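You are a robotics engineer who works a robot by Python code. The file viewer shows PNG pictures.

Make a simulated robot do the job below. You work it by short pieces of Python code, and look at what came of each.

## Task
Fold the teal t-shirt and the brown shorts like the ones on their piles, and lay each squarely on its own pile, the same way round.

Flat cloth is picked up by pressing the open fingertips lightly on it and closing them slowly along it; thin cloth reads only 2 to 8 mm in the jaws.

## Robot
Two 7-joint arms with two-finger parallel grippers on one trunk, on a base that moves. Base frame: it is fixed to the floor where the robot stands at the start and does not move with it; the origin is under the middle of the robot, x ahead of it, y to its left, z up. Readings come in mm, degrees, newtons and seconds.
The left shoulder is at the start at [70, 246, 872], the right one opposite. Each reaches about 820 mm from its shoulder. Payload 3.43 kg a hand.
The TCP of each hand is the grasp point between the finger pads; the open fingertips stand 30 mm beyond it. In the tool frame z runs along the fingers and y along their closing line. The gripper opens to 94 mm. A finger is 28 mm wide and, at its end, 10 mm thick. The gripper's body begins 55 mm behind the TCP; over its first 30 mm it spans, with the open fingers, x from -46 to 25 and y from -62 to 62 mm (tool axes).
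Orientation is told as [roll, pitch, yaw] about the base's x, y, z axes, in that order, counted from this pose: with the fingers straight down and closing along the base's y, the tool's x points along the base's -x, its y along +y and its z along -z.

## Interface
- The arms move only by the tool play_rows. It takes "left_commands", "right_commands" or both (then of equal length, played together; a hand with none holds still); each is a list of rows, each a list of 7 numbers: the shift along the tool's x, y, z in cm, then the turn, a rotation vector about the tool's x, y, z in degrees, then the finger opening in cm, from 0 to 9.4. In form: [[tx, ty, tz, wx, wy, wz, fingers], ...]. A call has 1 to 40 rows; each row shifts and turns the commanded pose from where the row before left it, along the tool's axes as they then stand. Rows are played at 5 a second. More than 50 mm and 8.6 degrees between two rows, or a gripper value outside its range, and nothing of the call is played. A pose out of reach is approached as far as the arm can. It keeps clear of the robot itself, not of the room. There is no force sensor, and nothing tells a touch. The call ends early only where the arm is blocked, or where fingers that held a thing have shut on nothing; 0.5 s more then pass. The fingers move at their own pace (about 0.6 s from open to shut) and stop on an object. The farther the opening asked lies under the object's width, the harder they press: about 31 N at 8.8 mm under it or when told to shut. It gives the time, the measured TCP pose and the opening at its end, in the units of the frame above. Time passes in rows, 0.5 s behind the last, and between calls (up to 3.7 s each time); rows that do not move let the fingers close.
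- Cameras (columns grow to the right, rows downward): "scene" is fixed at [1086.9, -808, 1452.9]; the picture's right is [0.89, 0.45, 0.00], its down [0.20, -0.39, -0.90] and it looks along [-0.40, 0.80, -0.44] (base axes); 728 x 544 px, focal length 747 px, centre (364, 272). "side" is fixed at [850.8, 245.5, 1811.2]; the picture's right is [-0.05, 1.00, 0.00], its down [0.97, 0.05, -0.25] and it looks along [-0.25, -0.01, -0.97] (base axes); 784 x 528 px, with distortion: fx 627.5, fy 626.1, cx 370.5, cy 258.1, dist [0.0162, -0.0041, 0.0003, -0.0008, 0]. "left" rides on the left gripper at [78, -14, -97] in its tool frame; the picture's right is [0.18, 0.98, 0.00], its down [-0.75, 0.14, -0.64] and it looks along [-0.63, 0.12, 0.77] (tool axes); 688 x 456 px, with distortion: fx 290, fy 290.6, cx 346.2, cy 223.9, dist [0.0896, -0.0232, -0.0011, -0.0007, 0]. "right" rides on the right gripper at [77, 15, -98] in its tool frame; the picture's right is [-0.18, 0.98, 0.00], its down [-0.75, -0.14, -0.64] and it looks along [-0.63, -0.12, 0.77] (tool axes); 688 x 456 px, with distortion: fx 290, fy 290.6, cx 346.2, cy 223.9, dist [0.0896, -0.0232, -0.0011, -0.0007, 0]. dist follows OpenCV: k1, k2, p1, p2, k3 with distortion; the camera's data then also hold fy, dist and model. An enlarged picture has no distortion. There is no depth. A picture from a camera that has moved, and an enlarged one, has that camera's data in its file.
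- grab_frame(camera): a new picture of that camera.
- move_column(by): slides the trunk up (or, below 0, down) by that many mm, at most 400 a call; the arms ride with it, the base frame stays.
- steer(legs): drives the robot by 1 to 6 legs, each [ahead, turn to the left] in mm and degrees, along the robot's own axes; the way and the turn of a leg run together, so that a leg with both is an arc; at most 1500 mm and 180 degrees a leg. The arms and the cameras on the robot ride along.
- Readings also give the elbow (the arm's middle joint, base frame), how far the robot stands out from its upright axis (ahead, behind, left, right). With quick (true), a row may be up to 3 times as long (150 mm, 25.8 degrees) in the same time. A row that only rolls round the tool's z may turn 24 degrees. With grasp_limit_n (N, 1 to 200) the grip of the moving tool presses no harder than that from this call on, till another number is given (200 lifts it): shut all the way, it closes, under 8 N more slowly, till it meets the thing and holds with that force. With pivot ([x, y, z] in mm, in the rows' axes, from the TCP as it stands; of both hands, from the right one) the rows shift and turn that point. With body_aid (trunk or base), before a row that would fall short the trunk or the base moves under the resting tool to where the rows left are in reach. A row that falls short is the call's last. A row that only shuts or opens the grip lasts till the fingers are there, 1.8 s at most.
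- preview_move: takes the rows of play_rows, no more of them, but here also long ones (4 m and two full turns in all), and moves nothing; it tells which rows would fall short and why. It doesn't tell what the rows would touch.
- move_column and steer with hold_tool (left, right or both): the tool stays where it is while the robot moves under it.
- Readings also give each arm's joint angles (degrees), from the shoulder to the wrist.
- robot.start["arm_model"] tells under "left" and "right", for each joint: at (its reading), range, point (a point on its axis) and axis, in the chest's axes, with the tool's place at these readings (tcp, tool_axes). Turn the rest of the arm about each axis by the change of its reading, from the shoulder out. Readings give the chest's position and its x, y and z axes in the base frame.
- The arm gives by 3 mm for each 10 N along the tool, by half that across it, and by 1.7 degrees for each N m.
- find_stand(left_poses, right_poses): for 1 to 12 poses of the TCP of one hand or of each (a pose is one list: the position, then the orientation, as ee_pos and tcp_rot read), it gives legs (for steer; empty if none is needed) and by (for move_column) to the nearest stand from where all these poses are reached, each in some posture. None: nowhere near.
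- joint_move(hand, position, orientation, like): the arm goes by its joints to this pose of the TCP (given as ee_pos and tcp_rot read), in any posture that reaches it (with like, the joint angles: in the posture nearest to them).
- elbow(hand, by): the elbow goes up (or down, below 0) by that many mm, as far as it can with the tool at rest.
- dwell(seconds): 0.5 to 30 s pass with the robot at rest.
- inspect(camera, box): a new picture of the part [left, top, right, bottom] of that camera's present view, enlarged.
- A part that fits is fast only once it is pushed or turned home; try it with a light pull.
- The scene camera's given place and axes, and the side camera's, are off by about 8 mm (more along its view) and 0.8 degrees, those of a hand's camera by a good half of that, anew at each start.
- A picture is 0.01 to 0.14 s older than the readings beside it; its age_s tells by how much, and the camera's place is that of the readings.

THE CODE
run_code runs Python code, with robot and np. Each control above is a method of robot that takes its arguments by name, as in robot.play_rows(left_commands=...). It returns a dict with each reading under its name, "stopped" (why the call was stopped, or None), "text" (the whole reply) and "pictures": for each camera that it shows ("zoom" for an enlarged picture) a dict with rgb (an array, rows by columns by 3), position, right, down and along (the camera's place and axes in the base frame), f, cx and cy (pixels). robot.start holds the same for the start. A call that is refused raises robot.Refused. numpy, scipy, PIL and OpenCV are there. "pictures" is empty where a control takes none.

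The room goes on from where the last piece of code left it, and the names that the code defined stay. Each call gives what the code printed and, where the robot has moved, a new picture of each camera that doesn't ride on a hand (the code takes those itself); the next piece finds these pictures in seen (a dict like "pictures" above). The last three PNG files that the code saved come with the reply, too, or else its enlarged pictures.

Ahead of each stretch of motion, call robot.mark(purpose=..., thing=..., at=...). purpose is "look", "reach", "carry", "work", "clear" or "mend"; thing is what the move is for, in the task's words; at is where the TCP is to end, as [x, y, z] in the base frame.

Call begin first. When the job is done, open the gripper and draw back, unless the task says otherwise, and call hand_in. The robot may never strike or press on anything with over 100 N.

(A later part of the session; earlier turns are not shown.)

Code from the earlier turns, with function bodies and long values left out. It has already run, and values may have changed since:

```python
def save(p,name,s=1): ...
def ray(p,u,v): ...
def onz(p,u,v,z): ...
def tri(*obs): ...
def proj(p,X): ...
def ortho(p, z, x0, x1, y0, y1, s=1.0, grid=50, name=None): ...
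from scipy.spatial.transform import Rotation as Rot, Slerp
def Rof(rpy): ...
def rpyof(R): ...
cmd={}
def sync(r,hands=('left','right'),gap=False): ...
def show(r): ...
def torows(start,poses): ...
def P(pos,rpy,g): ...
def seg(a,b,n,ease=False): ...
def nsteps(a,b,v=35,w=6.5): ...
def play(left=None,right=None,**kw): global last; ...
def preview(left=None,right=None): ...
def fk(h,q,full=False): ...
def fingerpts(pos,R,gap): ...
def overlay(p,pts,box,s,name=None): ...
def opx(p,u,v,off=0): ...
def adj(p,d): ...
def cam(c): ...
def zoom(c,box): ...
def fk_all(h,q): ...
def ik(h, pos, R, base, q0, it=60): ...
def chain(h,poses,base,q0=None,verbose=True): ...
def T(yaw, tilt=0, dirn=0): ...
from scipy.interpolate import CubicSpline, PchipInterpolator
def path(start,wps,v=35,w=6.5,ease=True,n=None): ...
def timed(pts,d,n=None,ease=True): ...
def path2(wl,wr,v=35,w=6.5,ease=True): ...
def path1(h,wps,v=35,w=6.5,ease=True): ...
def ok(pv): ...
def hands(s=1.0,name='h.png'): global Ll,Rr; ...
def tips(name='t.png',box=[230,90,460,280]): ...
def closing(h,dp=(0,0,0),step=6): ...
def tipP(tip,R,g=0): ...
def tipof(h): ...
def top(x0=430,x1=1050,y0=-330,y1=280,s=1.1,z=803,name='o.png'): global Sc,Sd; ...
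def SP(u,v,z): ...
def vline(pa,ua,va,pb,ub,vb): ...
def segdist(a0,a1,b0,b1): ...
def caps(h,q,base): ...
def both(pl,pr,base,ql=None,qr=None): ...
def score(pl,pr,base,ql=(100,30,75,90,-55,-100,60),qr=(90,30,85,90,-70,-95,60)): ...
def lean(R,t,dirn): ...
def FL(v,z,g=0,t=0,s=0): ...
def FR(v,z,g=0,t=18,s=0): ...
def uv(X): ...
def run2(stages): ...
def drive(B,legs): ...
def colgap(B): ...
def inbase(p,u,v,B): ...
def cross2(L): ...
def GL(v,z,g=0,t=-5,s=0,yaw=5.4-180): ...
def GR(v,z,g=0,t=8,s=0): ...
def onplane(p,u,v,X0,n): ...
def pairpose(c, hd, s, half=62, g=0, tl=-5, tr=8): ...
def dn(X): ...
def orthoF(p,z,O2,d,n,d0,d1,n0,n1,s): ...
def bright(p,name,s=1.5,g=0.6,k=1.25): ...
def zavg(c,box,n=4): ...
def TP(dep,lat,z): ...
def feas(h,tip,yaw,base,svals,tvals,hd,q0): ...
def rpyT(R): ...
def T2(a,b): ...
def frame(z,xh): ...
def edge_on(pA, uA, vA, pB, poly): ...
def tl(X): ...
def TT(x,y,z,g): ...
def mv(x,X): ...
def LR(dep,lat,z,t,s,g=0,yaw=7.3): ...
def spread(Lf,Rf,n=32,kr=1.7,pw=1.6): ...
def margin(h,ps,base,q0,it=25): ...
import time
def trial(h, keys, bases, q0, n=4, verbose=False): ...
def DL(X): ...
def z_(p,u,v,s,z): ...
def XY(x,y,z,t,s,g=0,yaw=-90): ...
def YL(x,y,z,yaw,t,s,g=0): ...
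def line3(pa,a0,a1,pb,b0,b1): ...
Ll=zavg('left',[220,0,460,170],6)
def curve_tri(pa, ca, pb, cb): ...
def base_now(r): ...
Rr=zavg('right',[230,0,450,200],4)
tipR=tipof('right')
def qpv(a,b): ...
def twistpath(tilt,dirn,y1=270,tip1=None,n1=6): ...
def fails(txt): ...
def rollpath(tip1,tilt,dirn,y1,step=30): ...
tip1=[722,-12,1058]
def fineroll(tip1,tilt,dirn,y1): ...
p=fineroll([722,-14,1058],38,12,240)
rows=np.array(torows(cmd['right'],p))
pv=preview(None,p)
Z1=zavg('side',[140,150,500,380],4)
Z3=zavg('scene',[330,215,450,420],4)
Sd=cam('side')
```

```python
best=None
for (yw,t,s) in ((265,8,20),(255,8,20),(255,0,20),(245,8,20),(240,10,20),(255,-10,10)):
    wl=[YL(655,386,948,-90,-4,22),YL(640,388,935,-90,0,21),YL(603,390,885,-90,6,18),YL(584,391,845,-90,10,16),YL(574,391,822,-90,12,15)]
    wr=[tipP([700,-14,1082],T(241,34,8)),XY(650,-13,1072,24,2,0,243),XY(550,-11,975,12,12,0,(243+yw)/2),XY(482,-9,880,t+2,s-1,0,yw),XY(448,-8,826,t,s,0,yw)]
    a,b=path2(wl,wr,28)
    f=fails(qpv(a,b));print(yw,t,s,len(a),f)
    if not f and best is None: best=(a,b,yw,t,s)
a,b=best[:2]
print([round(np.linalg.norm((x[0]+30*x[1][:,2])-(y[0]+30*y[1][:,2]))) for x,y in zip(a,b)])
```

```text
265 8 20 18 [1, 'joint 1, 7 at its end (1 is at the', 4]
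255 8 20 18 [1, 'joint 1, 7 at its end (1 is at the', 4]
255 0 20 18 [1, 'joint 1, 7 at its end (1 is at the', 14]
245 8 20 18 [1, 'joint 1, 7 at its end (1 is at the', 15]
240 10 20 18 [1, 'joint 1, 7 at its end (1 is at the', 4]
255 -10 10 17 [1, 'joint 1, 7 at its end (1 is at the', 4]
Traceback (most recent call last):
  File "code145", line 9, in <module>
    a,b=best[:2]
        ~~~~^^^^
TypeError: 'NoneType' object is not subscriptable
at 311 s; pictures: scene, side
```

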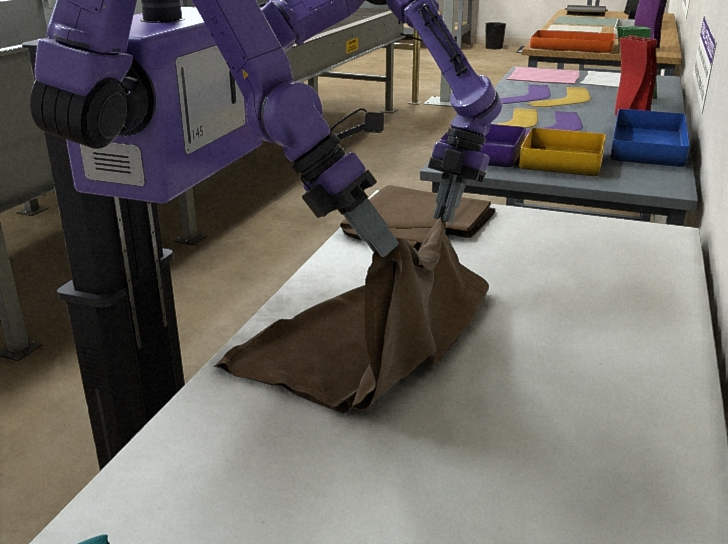

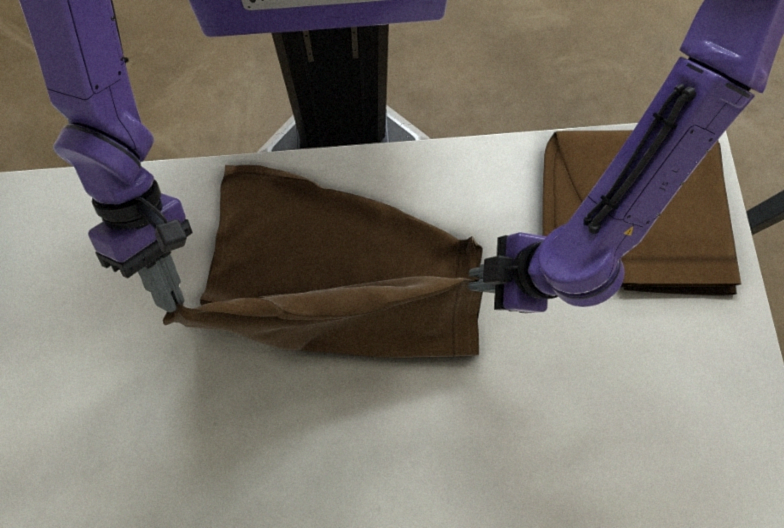

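```python
wl=[YL(655,386,948,-90,-4,22),YL(640,388,935,-90,0,21),YL(603,390,885,-90,6,18),YL(584,391,845,-90,10,16),YL(574,391,822,-90,12,15)]
cands=[]
for (y1,t1,y2,t2,y3,t3,s3,yw,t,s) in ((225,30,215,15,215,0,10,235,0,20),(220,26,205,10,205,-5,10,225,0,20),(220,26,205,10,210,-5,10,245,0,20),(228,28,220,10,225,-8,10,250,-5,20),(215,25,195,8,200,-8,5,220,-10,10),(230,28,225,12,230,-5,15,250,5,22),(232,28,232,10,238,-8,12,255,-10,15)):
    wr=[XY(702,-14,1080,t1,-4,0,y1),XY(650,-13,1072,t2,2,0,y2),XY(550,-11,975,t3,s3,0,y3),XY(482,-9,880,t-1,s-1,0,(y3+2*yw)/3),XY(448,-8,826,t,s,0,yw)]
    a,b=path2(wl,wr,28)
    f=fails(qpv(a,b));print((y1,t1,y2,t2,y3,t3,s3,yw,t,s),len(a),f);cands.append((a,b,f))
```

```text
(225, 30, 215, 15, 215, 0, 10, 235, 0, 20) 20 [2, 'joint 1, 7 at its end (1 is at the', 3]
(220, 26, 205, 10, 205, -5, 10, 225, 0, 20) 22 [19, "the arm would meet the robot's bod", 1]
(220, 26, 205, 10, 210, -5, 10, 245, 0, 20) 22 []
(228, 28, 220, 10, 225, -8, 10, 250, -5, 20) 21 []
(215, 25, 195, 8, 200, -8, 5, 220, -10, 10) 24 []
(230, 28, 225, 12, 230, -5, 15, 250, 5, 22) 20 []
(232, 28, 232, 10, 238, -8, 12, 255, -10, 15) 20 []
at 311 s; pictures: scene, side
```

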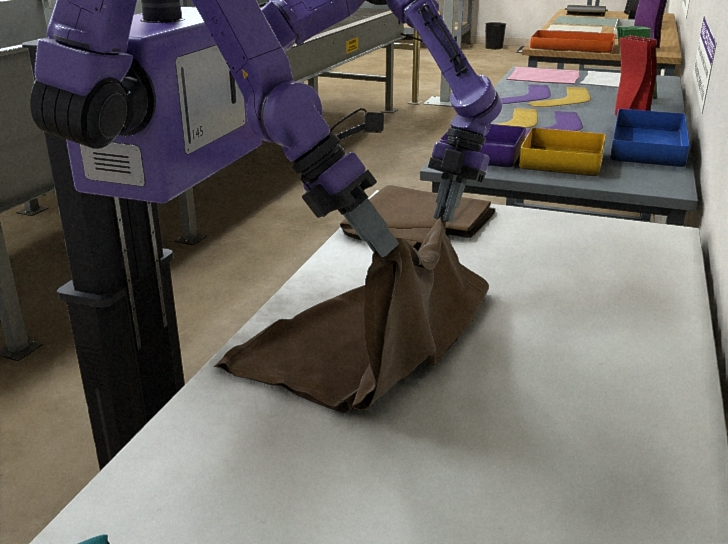

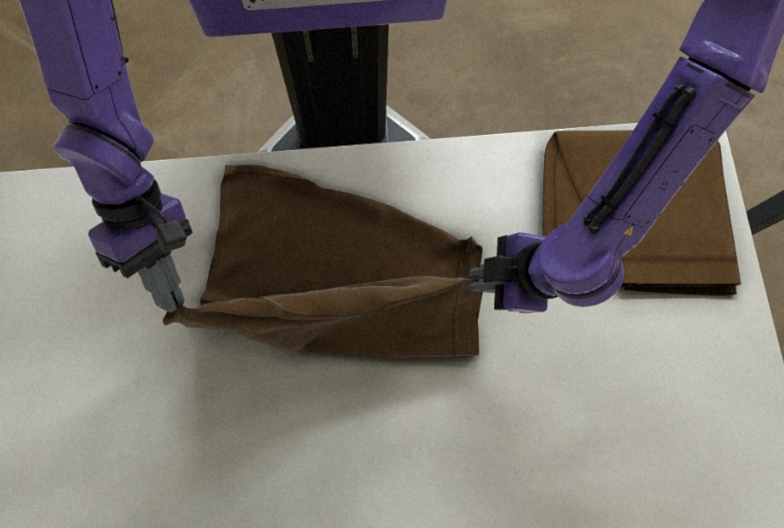

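```python
a,b,f=cands[3]
print([round(np.linalg.norm((x[0]+30*x[1][:,2])-(y[0]+30*y[1][:,2]))) for x,y in zip(a,b)])
robot.mark(purpose='work',thing='brown shorts',at=b[-1][0].tolist())
r=play(a,b)
hands();Z2=zavg('scene',[190,230,530,450],3);bright(Z2,'z2.png',1.8,0.5,1.5)
```

```text
[419, 422, 424, 424, 423, 423, 424, 424, 422, 420, 417, 415, 414, 413, 413, 413, 414, 415, 416, 417, 418]
t 315.9 stopped None base [204.1, 135.7, 7.3] chest [204.8, 135.2, 1222.3]
  left [568.2, 399.2, 850.1] [11.9, -15.0, -90.1] gap 7.9 q [124.9, 16.8, 2.8, 123.5, -49.1, 9.6, -64.4] el [475.0, 501.0, 1357.0]
  right [451.9, 3.2, 853.3] [2.4, -20.6, -111.2] gap 2.9 q [118.6, -4.3, 28.9, 133.7, -72.9, -44.6, -120.4] el [564.0, -31.0, 1337.0]
  err {'left': array([ 0.4,  0.6, -0.2]), 'right': array([ 1.3,  1. , -0.8])}
at 316 s; pictures: scene, side, h.png, z2.png
```

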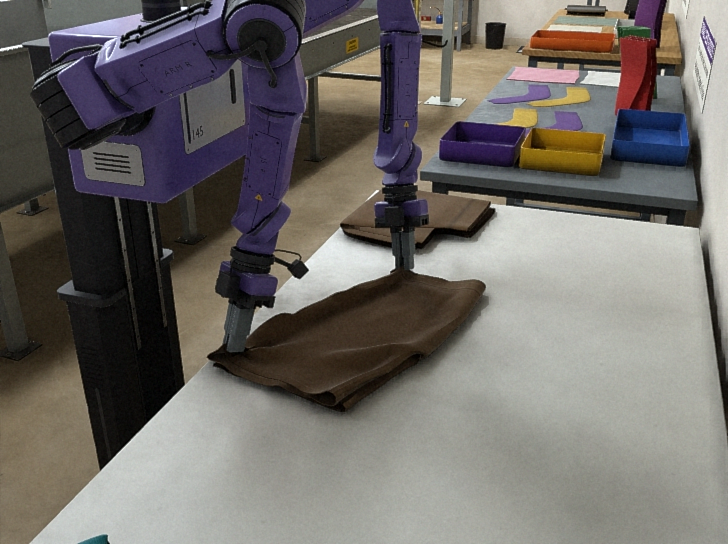

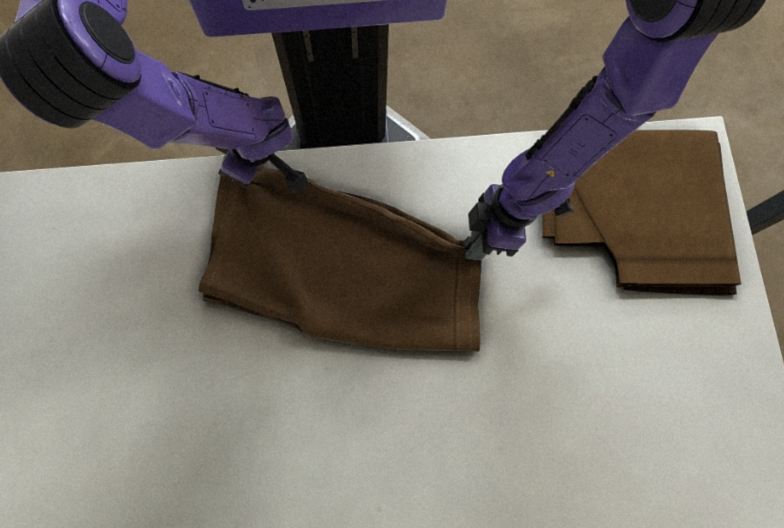

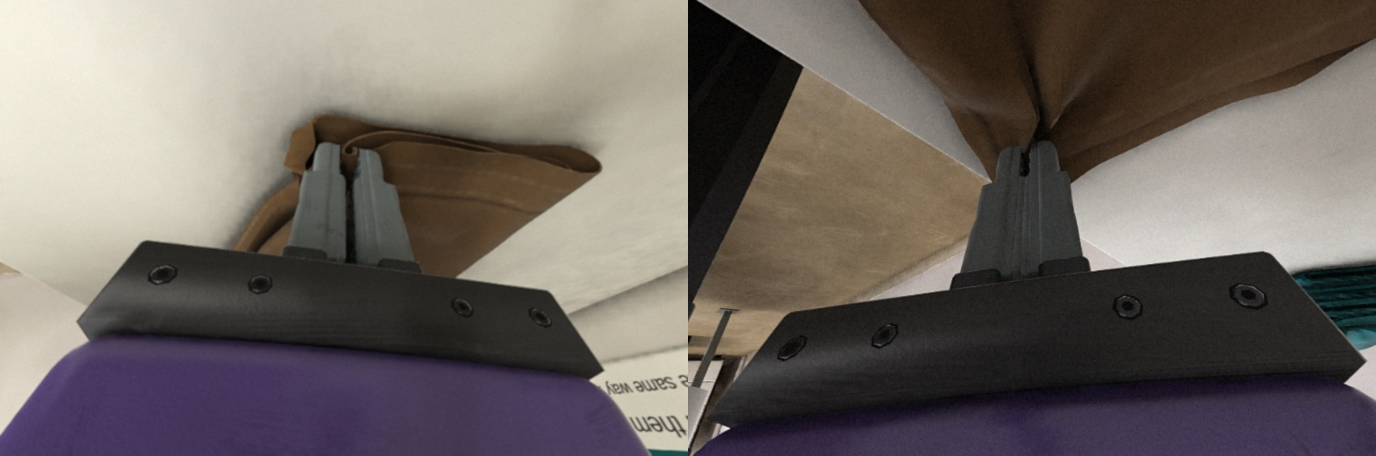

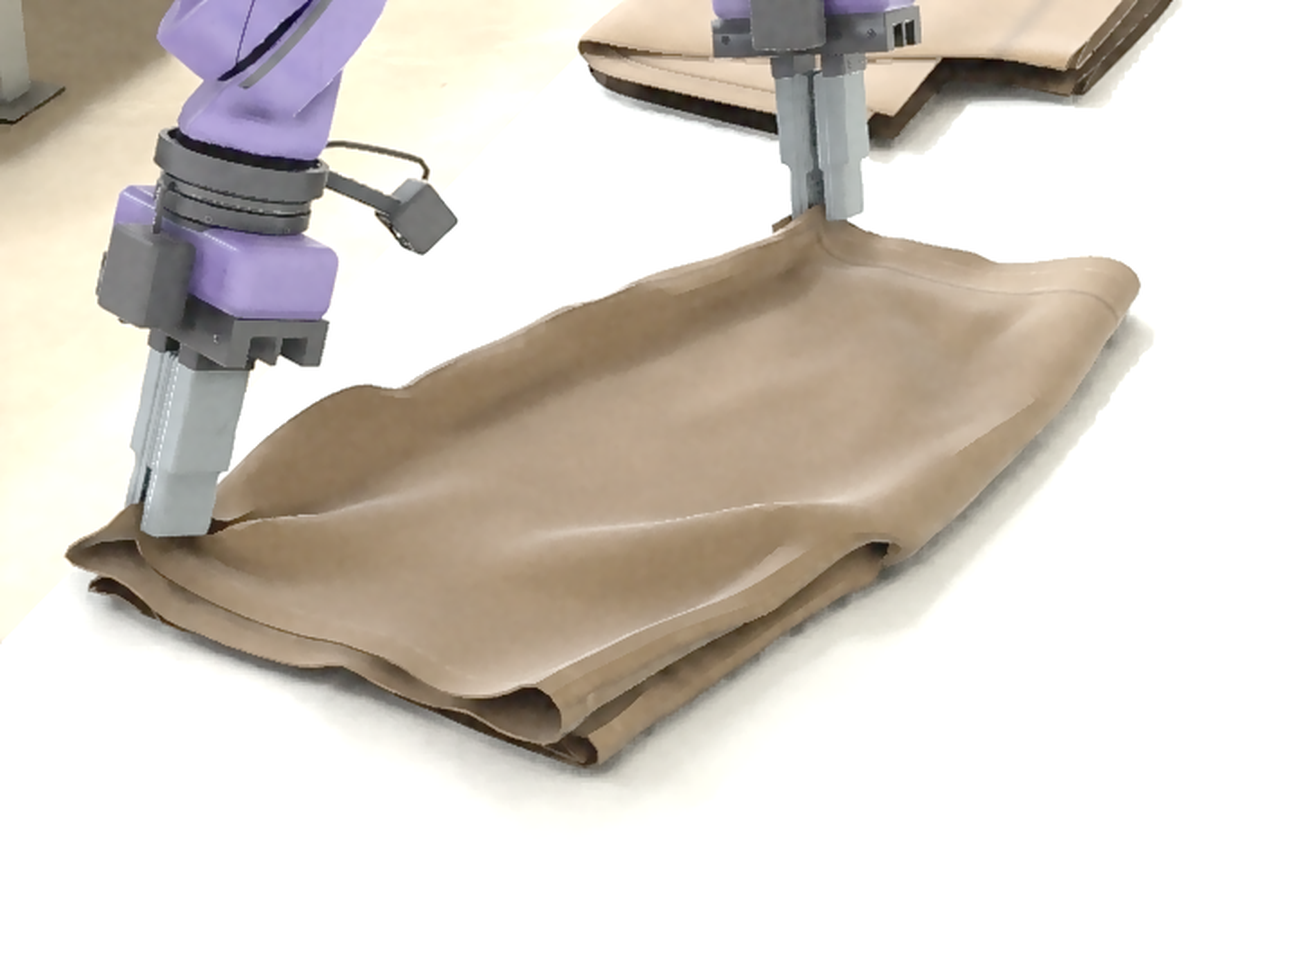

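```python
def XP(x,y,z,t,s,g,yaw): return tipP([x,y,z],lean(T(yaw,t,0),s,-90),g)
seedL=[np.array([100,30,75,90,-55,-100,60.]),np.array([110,15,30,90,-30,-50,20.])]
seedR=[np.array([90,30,85,90,-70,-95,-60.]),np.array([110,15,30,90,-40,-50,-20.])]
def bestm(h,x,y,z,ts,ss,B,yaw):
    best=(-99,None,None)
    for t in ts:
        for s in ss:
            for sd in (seedL if h=='left' else seedR):
                ps=XP(x,y,z,t,s,0,yaw)
                q,e,el=ik(h,ps[0],ps[1],B,sd,25)
                if e>2: continue
                m=min(q[1]+23,q[3]-15,144-q[3],170-q[0])
                Rb=Rot.from_euler('z',-B[2],degrees=True).as_matrix();cl=1e9
                for k in (0,80,190):
                    w=Rb@(ps[0]-k*ps[1][:,2]-[B[0],B[1],B[3]]);dd=np.maximum(np.abs(w-[-20,0,-30])-[140,190,140],0);cl=min(cl,np.linalg.norm(dd)-65)
                if cl>15 and m>best[0]: best=(round(m),t,s)
    return best
t0=time.time();res=[]
for hd in (0,-12,-25,-40):
    for bx in (150,210,270,330):
        for by in (60,140,220,300):
            for cz in (1223,):
                B=(bx,by,hd,cz)
                if colgap(B)<30: continue
                m1=bestm('left',635,-35,803,(0,10),(-5,),B,0)
                if m1[0]<0: continue
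                m2=bestm('right',470,-20,803,(0,-8),(-5,),B,0)
                m3=bestm('right',470,330,825,(0,-10),(0,-20),B,0)
                m4=bestm('left',650,335,825,(0,10),(20,0),B,0)
                m5=bestm('right',505,160,803,(0,-8),(-10,),B,0)
                m6=bestm('left',685,160,803,(0,8),(-10,),B,0)
                res.append((min(m[0] for m in (m1,m2,m3,m4,m5,m6)),B,m1,m2,m3,m4,m5,m6))
res.sort(key=lambda x:-x[0])
for x in res[:14]: print(x)
print(time.time()-t0)
```

```text
(10, (210, 300, -40, 1223), (25, 0, -5), (46, -8, -5), (10, 0, -20), (12, 0, 0), (29, 0, -10), (48, 0, -10))
(7, (210, 220, -25, 1223), (18, 0, -5), (29, -8, -5), (7, 0, -20), (17, 0, 0), (31, 0, -10), (50, 0, -10))
(6, (270, 220, -25, 1223), (17, 0, -5), (18, -8, -5), (6, -10, -20), (7, 0, 0), (32, -8, -10), (40, 0, -10))
(5, (150, 220, -25, 1223), (17, 10, -5), (42, -8, -5), (5, 0, -20), (29, 0, 0), (27, 0, -10), (51, 8, -10))
(5, (150, 300, -40, 1223), (24, 10, -5), (45, 0, -5), (5, 0, -20), (22, 0, 0), (21, 0, -10), (59, 0, -10))
(3, (270, 300, -40, 1223), (23, 0, -5), (33, -8, -5), (10, -10, -20), (3, 0, 0), (32, 0, -10), (40, 0, -10))
(2, (150, 140, -12, 1223), (14, 10, -5), (32, -8, -5), (2, 0, -20), (39, 0, 20), (27, 0, -10), (46, 8, -10))
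(2, (210, 140, -12, 1223), (15, 0, -5), (20, -8, -5), (2, 0, -20), (26, 0, 20), (29, 0, -10), (47, 0, -10))
(0, (150, 60, 0, 1223), (13, 10, -5), (27, -8, -5), (0, 0, -20), (53, 0, 20), (26, 0, -10), (41, 8, -10))
(0, (210, 60, 0, 1223), (15, 10, -5), (17, -8, -5), (0, 0, -20), (39, 0, 20), (25, 0, -10), (45, 8, -10))
(0, (210, 140, 0, 1223), (0, 0, -5), (11, -8, -5), (14, 0, -20), (36, 0, 20), (32, -8, -10), (31, 8, -10))
(0, (270, 60, 0, 1223), (16, 0, -5), (9, -8, -5), (0, 0, -20), (27, 0, 20), (23, 0, -10), (42, 0, -10))
(0, (270, 140, 0, 1223), (0, 0, -5), (3, -8, -5), (11, 0, -20), (24, 0, 20), (24, -8, -10), (32, 8, -10))
(0, (210, 220, -12, 1223), (0, 10, -5), (18, -8, -5), (19, 0, -20), (28, 0, 0), (33, -8, -10), (32, 8, -10))
2.970731735229492
at 316 s; pictures: none, as the robot has not moved
```

```python
keep=dict(cmd)
oL=[YL(570,391,821,-90,10,14,16),YL(565,391,821,-90,8,12,26),YL(558,391,820,-90,5,10,26),YL(545,391,820,-90,2,8,26),YL(532,391,822,-90,0,8,26),YL(524,390,838,-90,0,8,26),YL(526,380,862,-94,0,8,28)]
oR=[XY(446,-8,826,-5,20,12,250),XY(443,-8,827,-5,20,20,250),XY(437,-7,828,-6,20,20,250),XY(428,-5,831,-8,20,20,249),XY(422,-3,842,-11,19,22,246),XY(424,0,860,-14,17,24,241),XY(432,4,878,-15,14,26,235)]
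print(fails(qpv(oL,oR)))
robot.mark(purpose='clear',thing='brown shorts',at=oR[-1][0].tolist())
r=play(oL,oR)
Z2=zavg('scene',[190,230,530,450],3);bright(Z2,'z2.png',1.8,0.5,1.5)
Z1=zavg('side',[180,150,510,380],3);bright(Z1,'z1.png',1.7,0.5,1.5)
```

```text
[]
t 318.0 stopped None base [204.0, 135.7, 7.3] chest [205.1, 135.5, 1222.3]
  left [526.6, 385.0, 890.7] [0.6, -7.8, -94.2] gap 26.6 q [134.8, 12.8, 6.7, 130.4, -42.7, -9.9, -58.2] el [455.0, 476.0, 1401.0]
  right [441.0, 12.3, 905.6] [-4.1, -19.9, -126.1] gap 25.9 q [126.2, 9.9, 31.9, 138.7, -55.6, -46.1, -125.8] el [555.0, -103.0, 1372.0]
  err {'left': array([ 0.6,  0.8, -1. ]), 'right': array([ 1.2,  1.3, -0.5])}
at 318 s; pictures: scene, side, z2.png, z1.png
```

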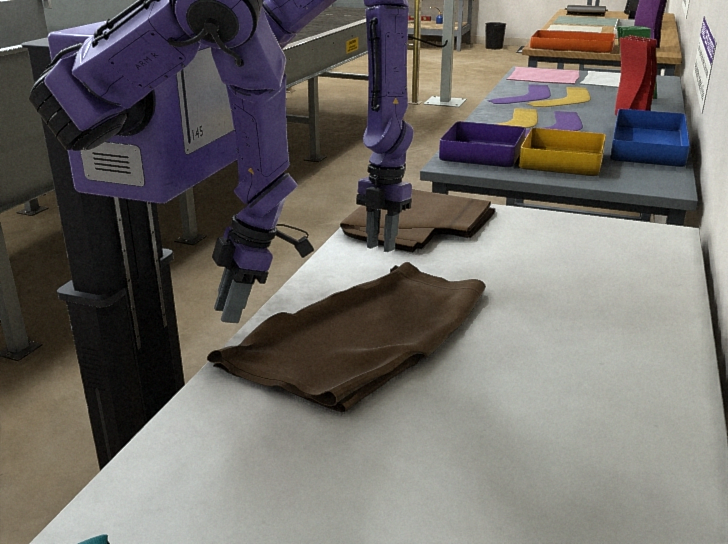

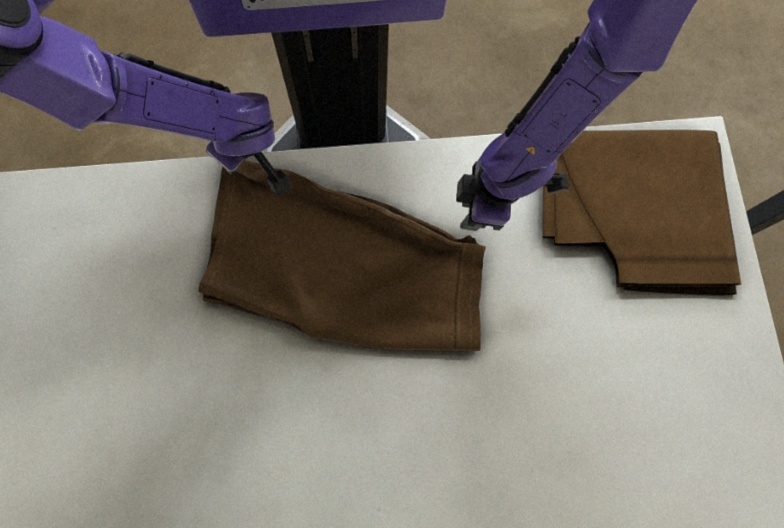

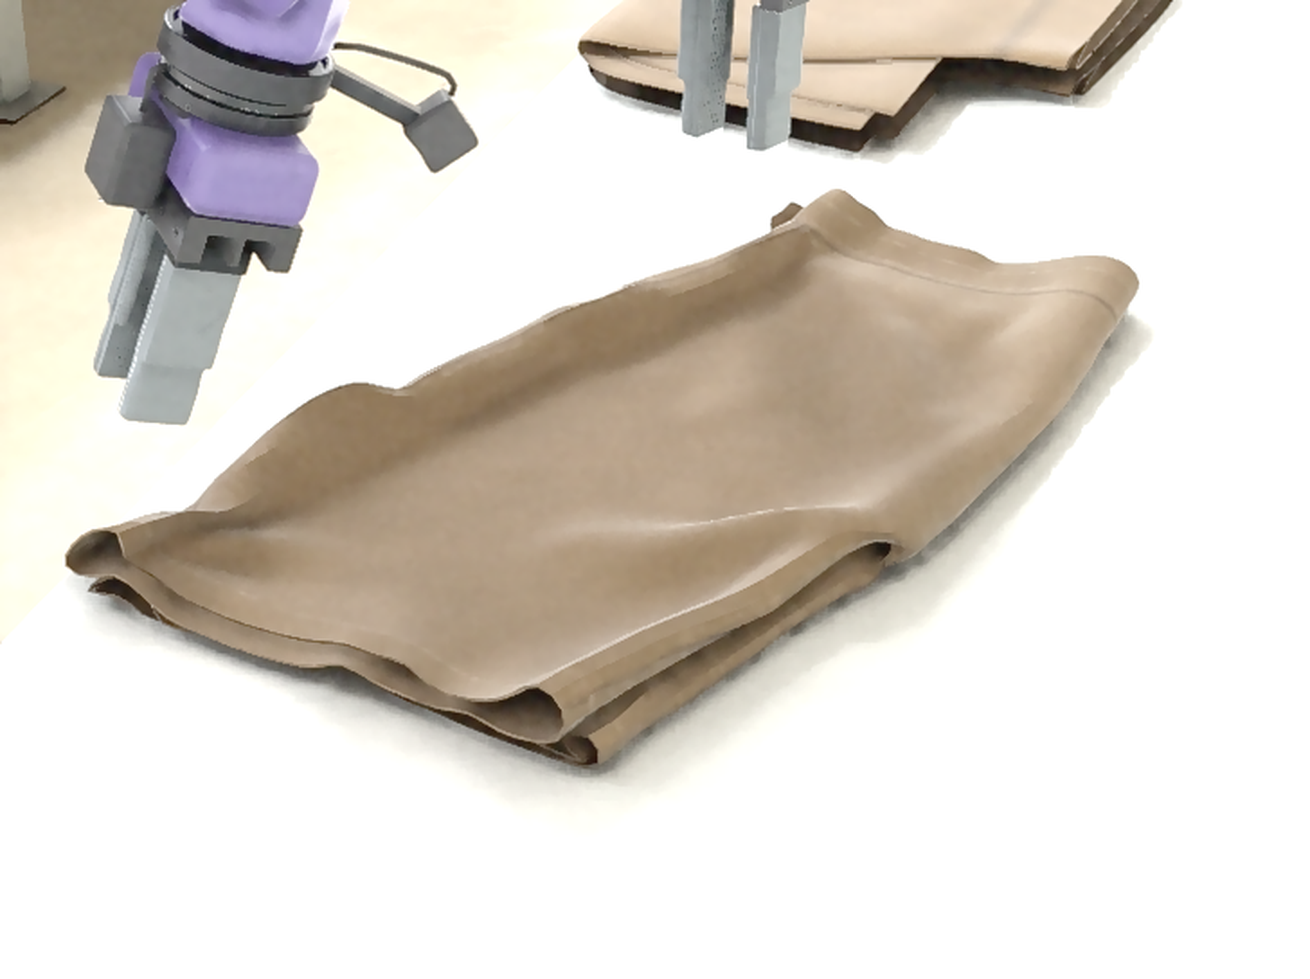

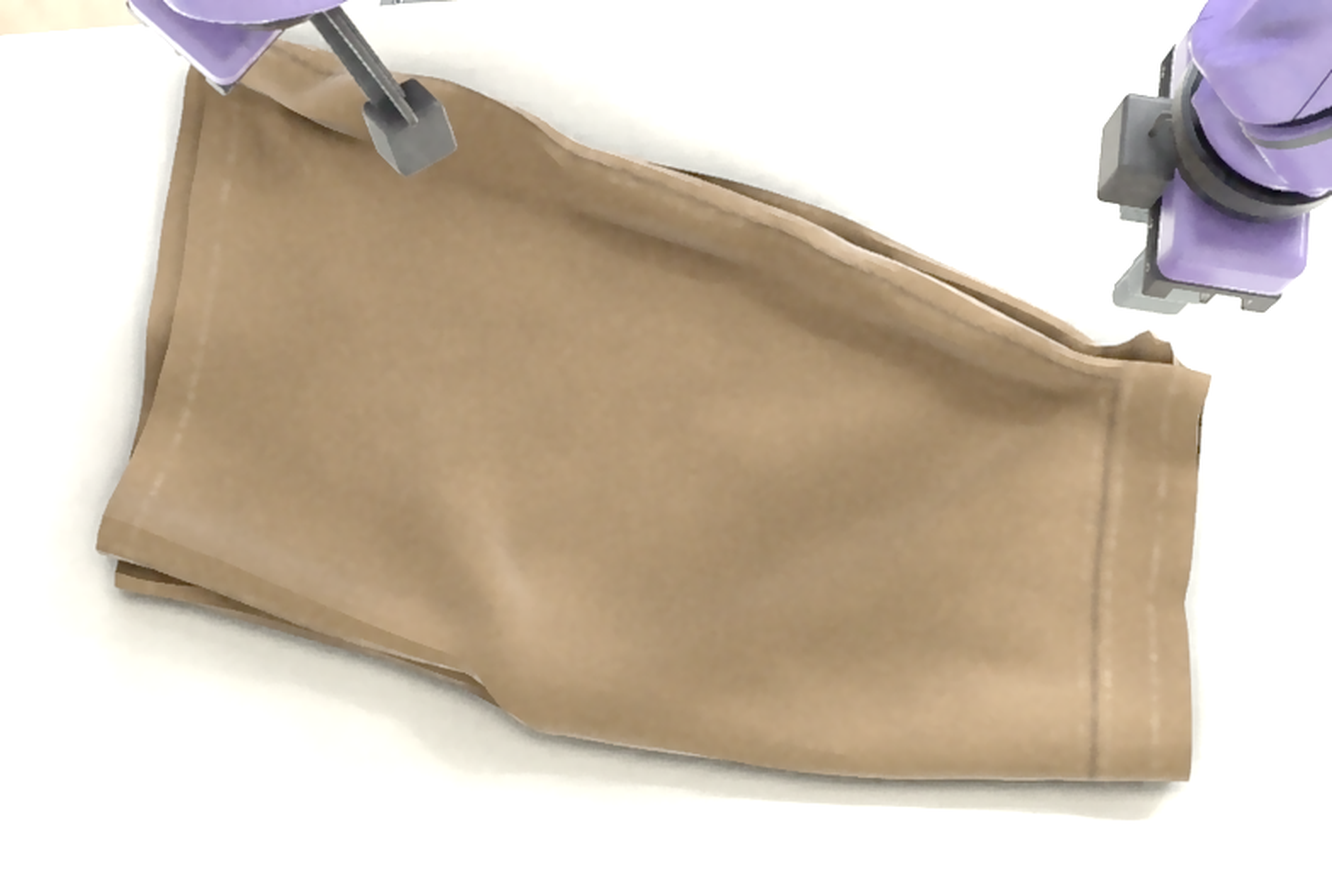

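```python
rimS=np.array([(440,78),(500,105),(570,145),(640,168),(740,205),(840,245),(950,300),(1050,345)])/1.7
rimC=np.array([(200,510),(260,440),(310,400),(350,384),(400,390),(470,355),(545,320),(625,287),(700,262),(770,235)])/1.8
for x in curve_tri(Z1,rimS,Z2,rimC): print('rim',x)
for nm,a_,b_ in (('top inner hem',(98,548),(562,715)),('low inner hem',(117,585),(598,758)),('waist centre',(1188,779),(1138,285)),('waist side',(1210,377),(835,190)),('crotch',(535,730),(900,550))):
    X,e=tri((Z1,a_[0]/1.7,a_[1]/1.7),(Z2,b_[0]/1.8,b_[1]/1.8));print(nm,X.round(),e)
H_=zavg('scene',[195,335,375,425],4);bright(H_,'z2.png',1.9,0.5,1.5)
```

```text
rim (array([444.,  76., 823.]), 0.1, 25)
rim (array([461., 105., 835.]), 0.1, 57)
rim (array([473., 135., 824.]), 0.1, 86)
rim (array([482., 166., 822.]), 0.1, 103)
rim (array([498., 210., 824.]), 0.1, 126)
rim (array([514., 254., 824.]), 0.1, 147)
rim (array([536., 301., 824.]), 0.2, 172)
rim (array([554., 344., 823.]), 0.1, 194)
top inner hem [659. -49. 823.] [0.1, 0.1]
low inner hem [672. -44. 805.] [0.2, 0.2]
waist centre [734. 404. 812.] [0.3, 0.3]
waist side [567. 411. 826.] [1.0, 1.0]
crotch [722. 135. 808.] [2.6, 2.6]
at 318 s; pictures: z2.png
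```

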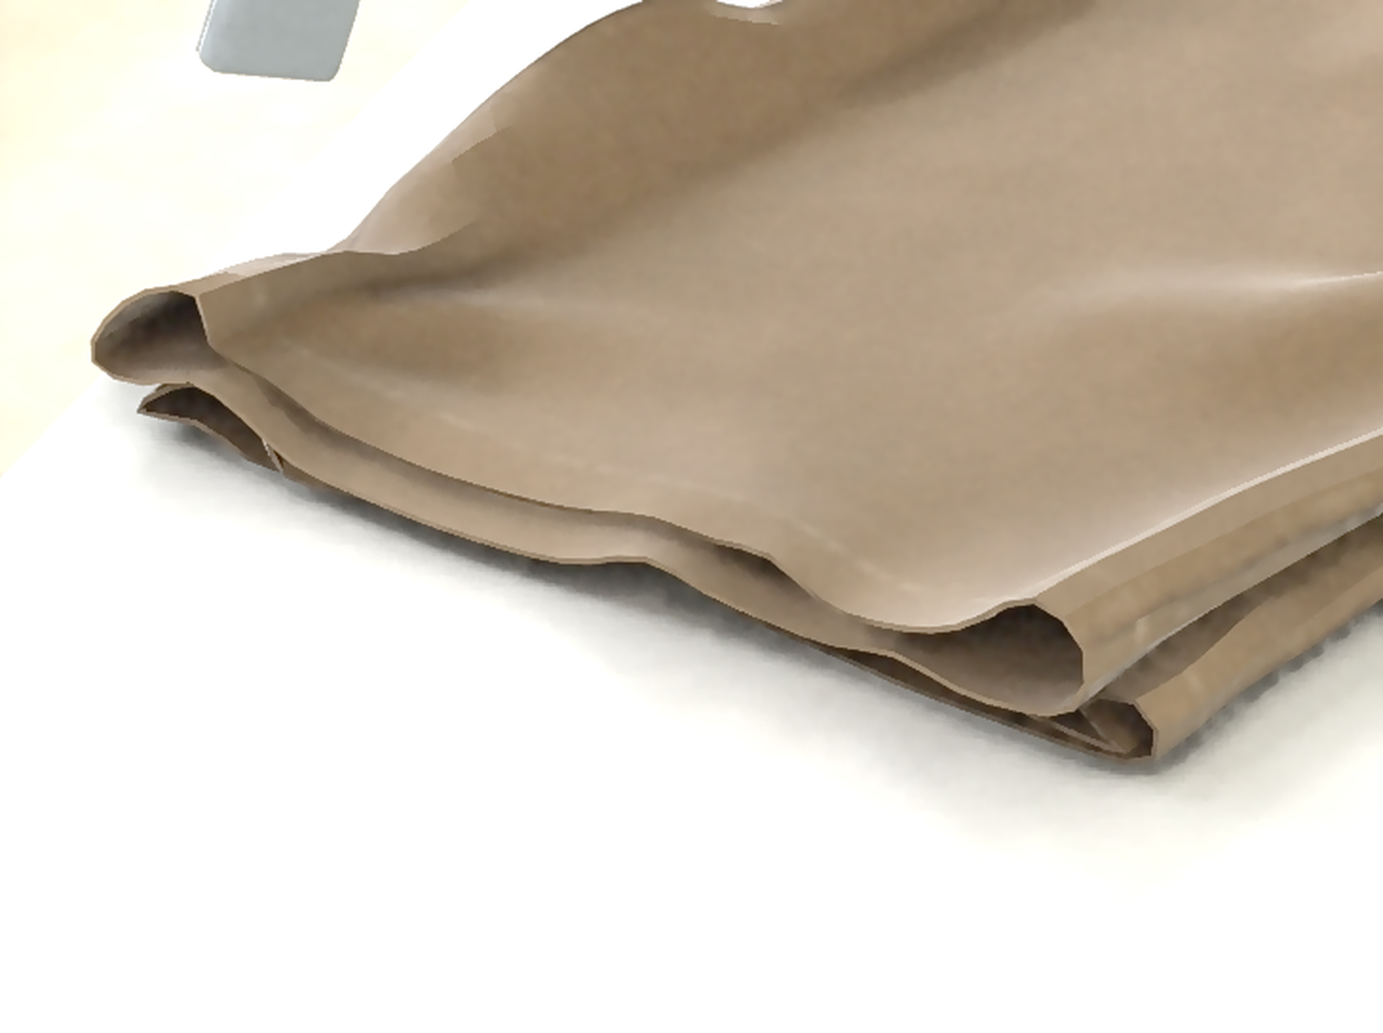

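```python
robot.mark(purpose='reach',thing='brown shorts',at=[478,-14,830])
r=robot.steer(legs=[[0,-17.5]]);last=r;show(r);sync(r);B4=base_now(r)
def yawpath(h,keys,n):
    # keys: (tip,t,s,yaw,g) with continuous yaw; smooth interpolation
    K=np.array([list(k[0])+list(k[1:]) for k in keys],float)
    d=np.r_[0,np.cumsum(np.maximum(np.linalg.norm(np.diff(K[:,:3],axis=0),axis=1)/30,np.abs(np.diff(K[:,5]))/15))]
    s=np.arange(1,n+1)/n;s=0.65*s+0.35*(0.5-0.5*np.cos(np.pi*s))
    V=PchipInterpolator(d,K)(s*d[-1])
    return [XP(v[0],v[1],v[2],v[3],v[4],v[6],v[5]) for v in V]
def tsy(h,yaw0):
    from scipy.optimize import least_squares
    f=lambda v:Rot.from_matrix(XP(0,0,0,v[0],v[1],0,v[2])[1].T@cmd[h][1]).as_rotvec()
    return least_squares(f,[0,0,yaw0]).x
tl,sl,yl=tsy('left',-111);tr,sr,yr=tsy('right',218);print(tl,sl,yl,tr,sr,yr)
a=yawpath('left',[(tipof('left'),tl,sl,yl,28),((620,120,885),2,8,-150,38),((632,-22,856),3,-3,-184,48)],16)
b=yawpath('right',[(tipof('right'),tr,sr,yr,26),((450,-40,885),-14,4,110,36),((478,-12,856),-4,-3,-4,48)],16)
print(fails(qpv(a,b)),np.linalg.norm(np.array(torows(cmd['right'],b))[:,3:6],axis=1).max())
both(a[::3],b[::3],B4)
```

```text
t 319.8 stopped None base [203.0, 134.9, -9.9] chest [204.8, 134.5, 1222.3]
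  left [586.4, 277.0, 891.4] [0.6, -7.8, -111.5] gap 26.6 q [134.8, 12.9, 6.8, 130.4, -42.6, -10.1, -58.2] el [545.0, 387.0, 1401.0]
  right [393.2, -53.1, 905.0] [-4.1, -19.9, -143.4] gap 25.9 q [126.1, 9.8, 31.8, 138.7, -55.7, -46.1, -125.8] el [468.0, -196.0, 1372.0]
-2.2920956945770428 7.481542645369222 -111.30921380963781 -18.37239704632226 8.789989852383638 217.30466651368903
[] 16.39755293272146
[590. 264. 896.] [401. -52. 907.] err 0 0 clear 229 body cam ql [135, 12, 9, 130, -43, -11, -59] qr [128, 9, 31, 138, -53, -45, -119] elz 1402 1378
[603. 215. 907.] [427. -47. 912.] err 0 0 clear 179 wrist fore ql [135, 8, 16, 126, -44, -14, -61] qr [133, 3, 29, 135, -42, -39, -95] elz 1405 1399
[615. 153. 914.] [452. -40. 914.] err 0 0 clear 113 body body ql [132, 3, 25, 119, -46, -20, -64] qr [137, -5, 26, 132, -25, -31, -67] elz 1396 1415
[623.  86. 912.] [468. -31. 911.] err 0 0 clear 60 body body ql [126, -2, 33, 109, -47, -29, -70] qr [141, -13, 24, 131, -5, -24, -39] elz 1372 1421
[628.  24. 901.] [478. -22. 899.] err 0 0 clear 19 fore fore ql [118, -9, 40, 94, -44, -44, -77] qr [141, -19, 23, 130, 14, -16, -16] elz 1332 1415
[630. -24. 886.] [480. -14. 886.] err 0 0 clear 13 fore fore ql [109, -17, 43, 78, -40, -58, -85] qr [139, -20, 22, 131, 28, -9, 0] elz 1289 1406
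at 320 s; pictures: scene, side
```

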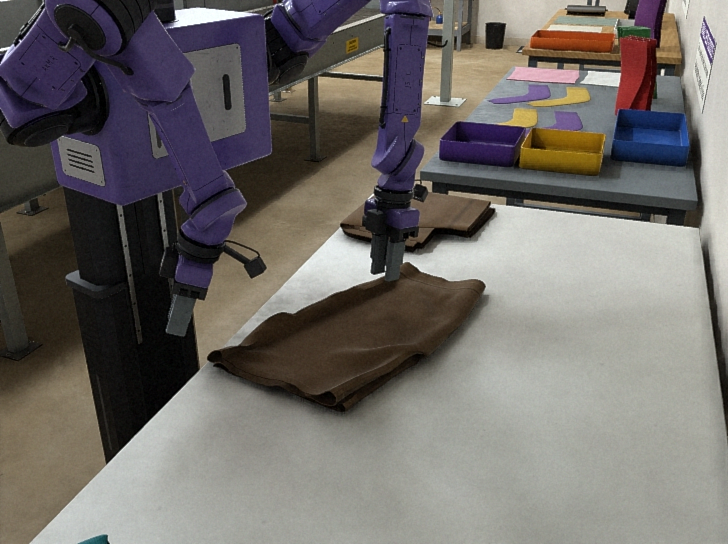

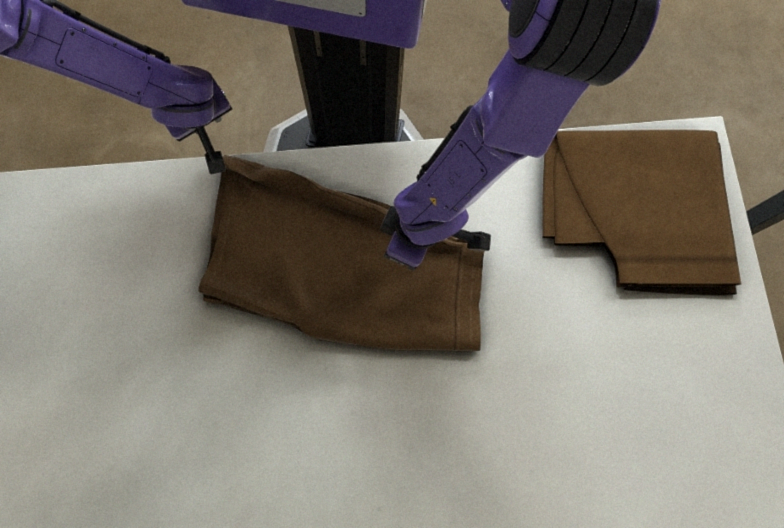

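```python
fl=[XP(632,-10,803,3,-6,0,-184),XP(636,5,880,5,5,0,-183),XP(645,130,975,8,15,0,-182),XP(655,250,905,8,20,0,-181),XP(660,318,830,8,20,0,-180)]
for s_end in (-15,-25,-35):
  for t_ in (-4,-12):
    fr=[XP(478,0,803,-4,-6,0,-4),XP(482,12,880,t_,-5,0,-3),XP(490,130,975,t_,s_end/2,0,-2),XP(500,245,905,t_,s_end*.9,0,-1),XP(505,315,830,t_,s_end,0,0)]
    print(s_end,t_,fails(qpv(a+fl,b+fr)))
```

```text
-15 -4 []
-15 -12 [20, "the arm would meet the robot's bod", 1]
-25 -4 []
-25 -12 [21, "the arm would meet the robot's bod", 1]
-35 -4 []
-35 -12 []
at 320 s; pictures: scene, side
```

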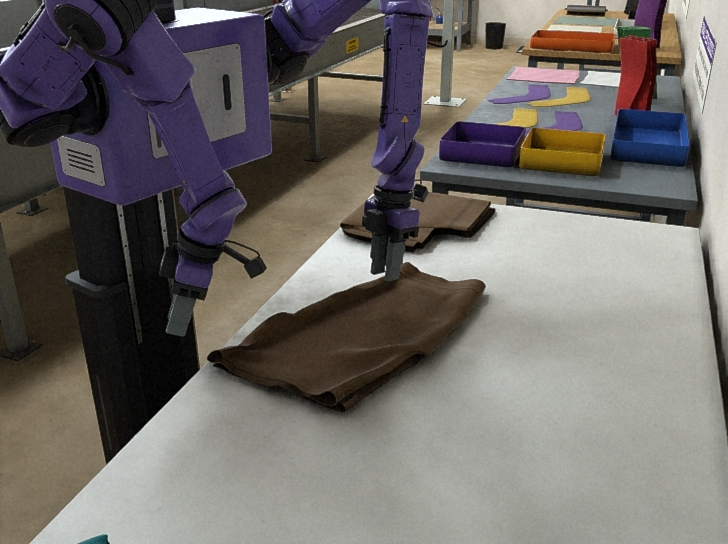

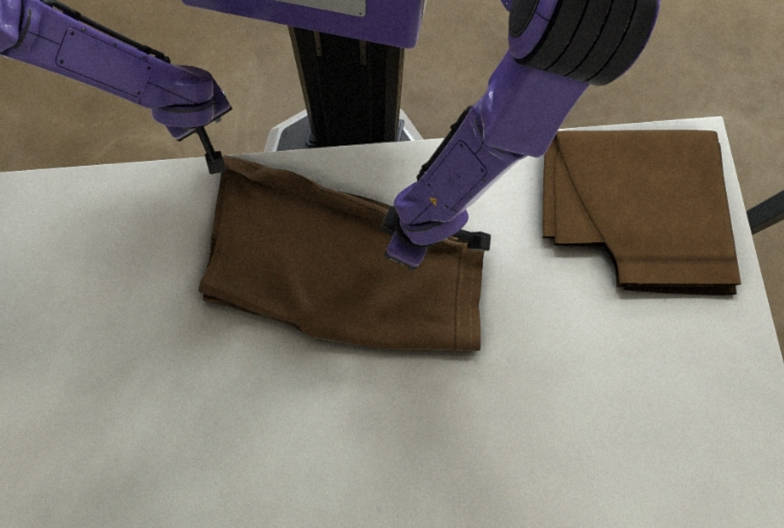

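```python
a=yawpath('left',[(tipof('left'),tl,sl,yl,28),((620,120,885),2,8,-150,38),((632,-22,856),0,-3,-184,48)],16)
b=yawpath('right',[(tipof('right'),tr,sr,yr,26),((450,-40,885),-14,4,110,36),((478,-12,856),0,-3,-4,48)],16)
f=fails(qpv(a,b));print(f)
if not f:
    r=play(a,b,quick=True)
    hands();bright(Ll,'l.png',1.6,0.6,1.3);bright(Rr,'r.png',1.6,0.6,1.3)
```

```text
[]
t 325.3 stopped None base [203.0, 134.9, -9.9] chest [204.7, 135.2, 1222.6]
  left [631.9, -23.5, 886.3] [-2.9, -0.4, 175.9] gap 48.6 q [106.5, -15.0, 44.2, 75.9, -38.1, -61.3, -86.8] el [565.0, 225.0, 1280.0]
  right [478.0, -13.4, 886.2] [3.0, 0.1, -4.2] gap 46.8 q [138.0, -16.6, 24.2, 133.7, -65.7, -2.3, 89.6] el [447.0, -62.0, 1408.0]
  err {'left': array([-0.1,  0.1,  0.3]), 'right': array([0. , 0.2, 0.2])}
at 325 s; pictures: scene, side, h.png, l.png, r.png
```

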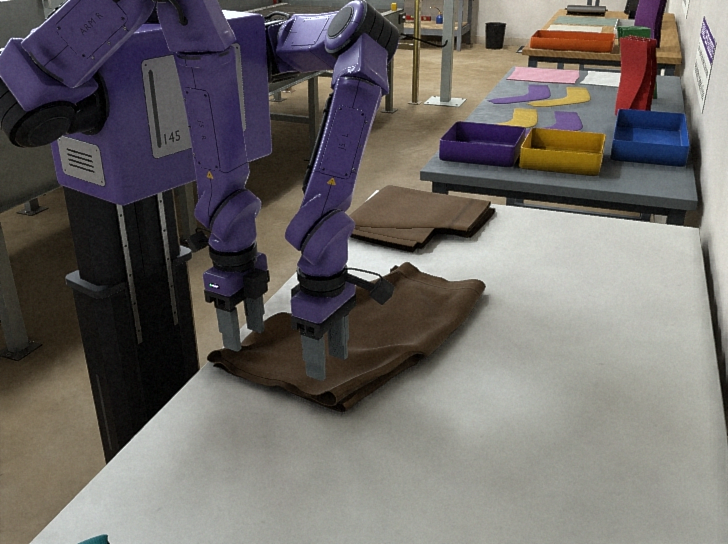

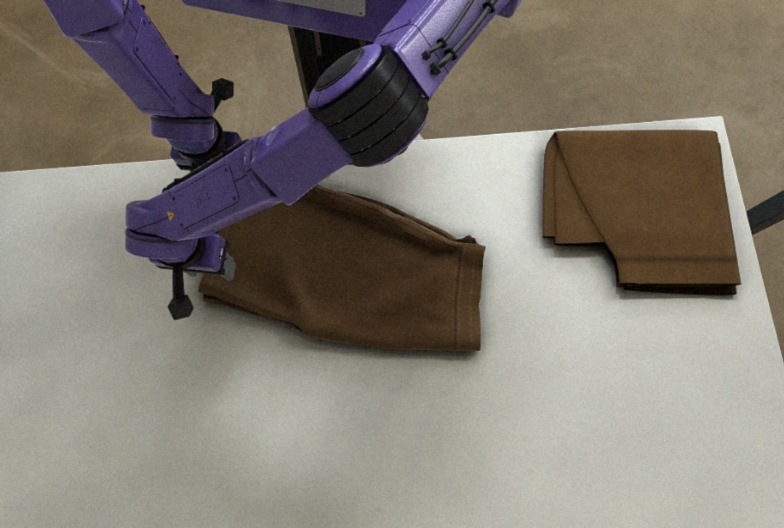

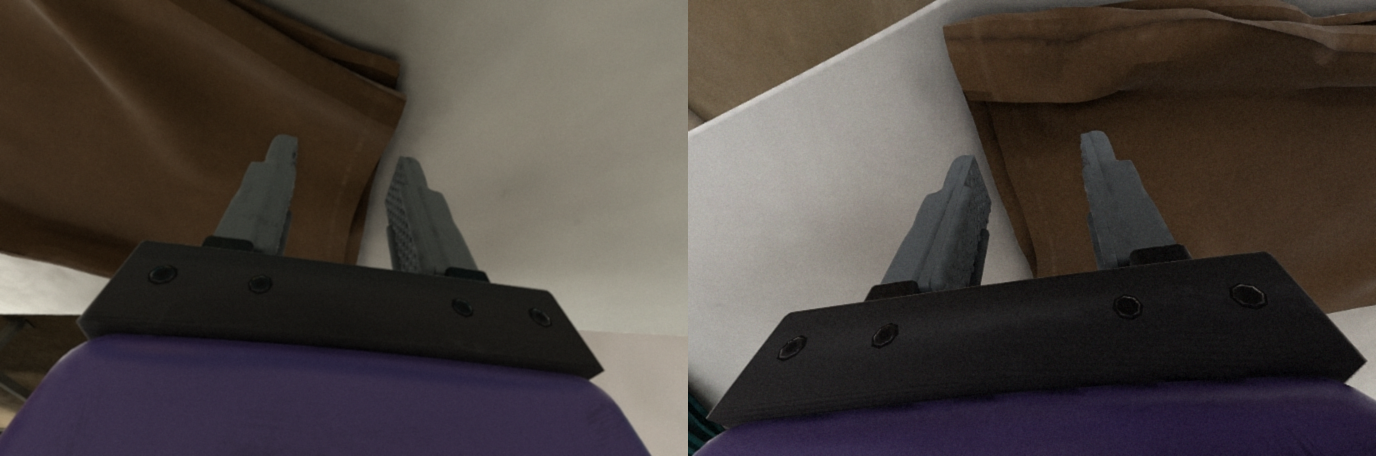

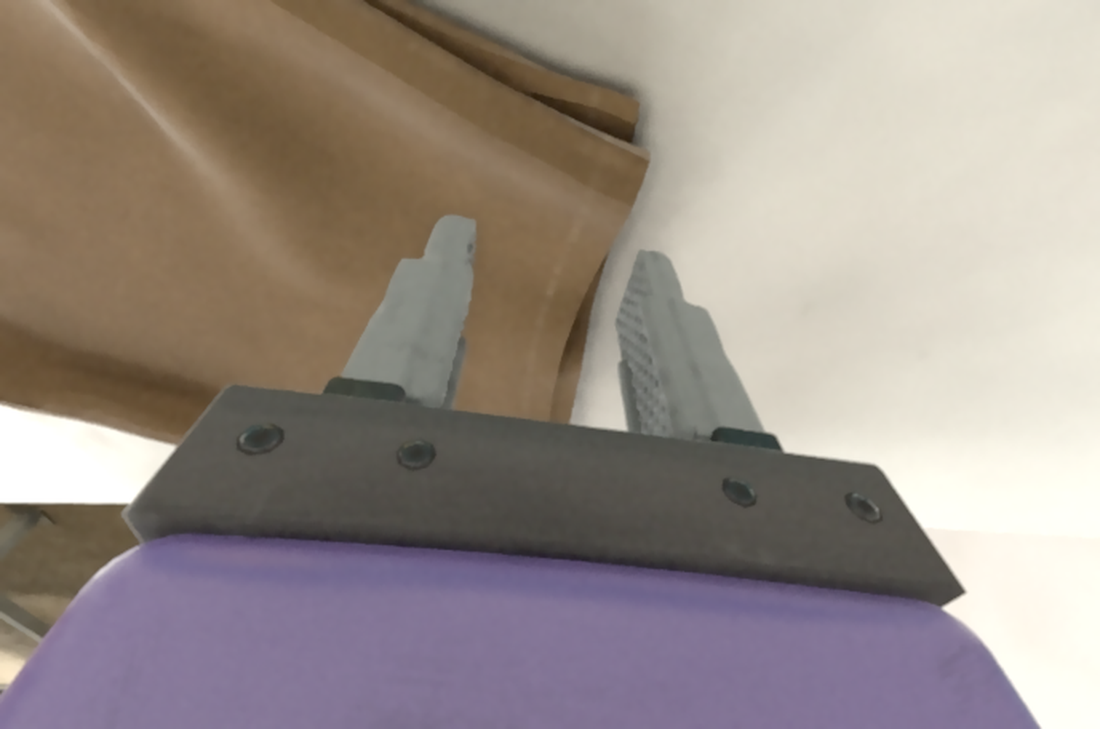

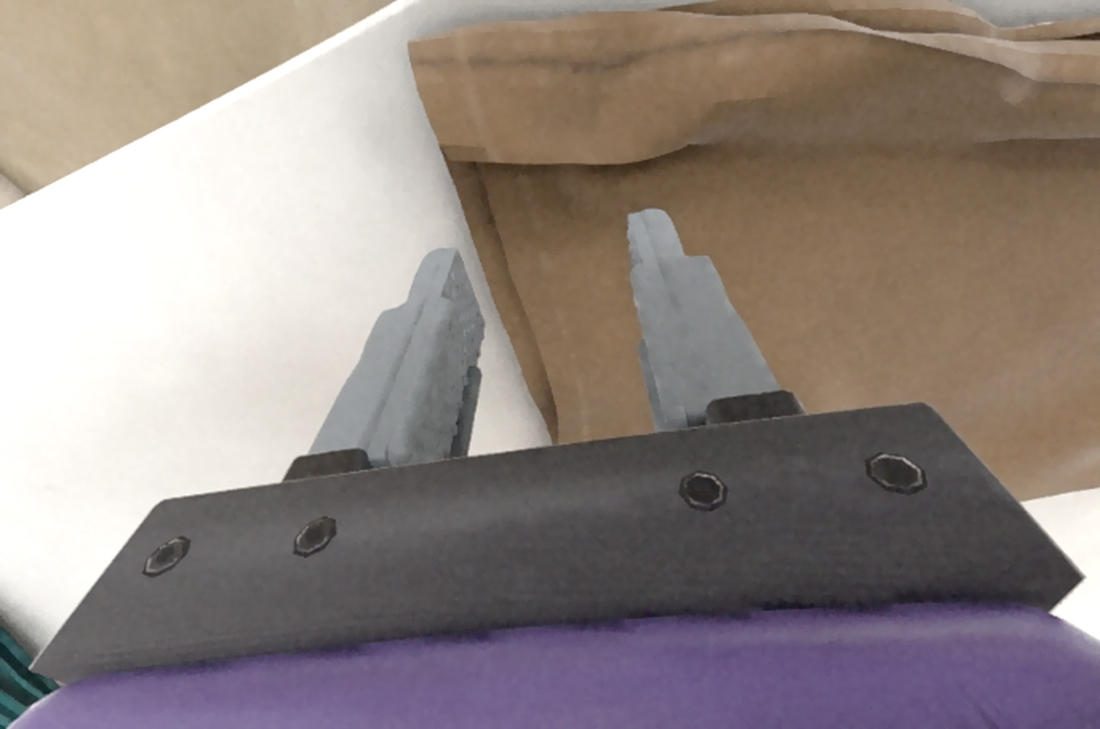

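```python
for u,v,z in ((638,102,805),(648,157,823),(630,210,820),(607,255,806),(590,320,806),(572,420,806)): print('L',z_(Ll,u,v,1.6,z).round(1))
for u,v,z in ((410,43,820),(443,150,815),(465,215,806),(485,280,806),(520,370,806),(485,200,810),(505,270,809)): print('R',z_(Rr,u,v,1.6,z).round(1))
for u,v,z in ((140,410,803),(275,468,801),(450,530,804),(565,562,803),(900,678,801),(1110,760,801)): print('scene low',z_(H_,u,v,1.9,z).round(1))
```

```text
L [672.7 -44.8 805. ]
L [661.4 -49.2 823. ]
L [642.7 -47.9 820. ]
L [617.5 -45.1 806. ]
L [584.2 -43.5 806. ]
L [516.  -44.8 806. ]
R [414.3 -34.9 820. ]
R [443.1 -38.7 815. ]
R [468.6 -42.4 806. ]
R [497.2 -45.  806. ]
R [549.8 -46.2 806. ]
R [463.9 -32.2 810. ]
R [493.6 -34.7 809. ]
scene low [429.5 -34.2 803. ]
scene low [465.2 -37.  801. ]
scene low [512.4 -43.1 804. ]
scene low [538.2 -41.1 803. ]
scene low [615.6 -42.7 801. ]
scene low [664.2 -47.6 801. ]
at 325 s; pictures: none, as the robot has not moved
```

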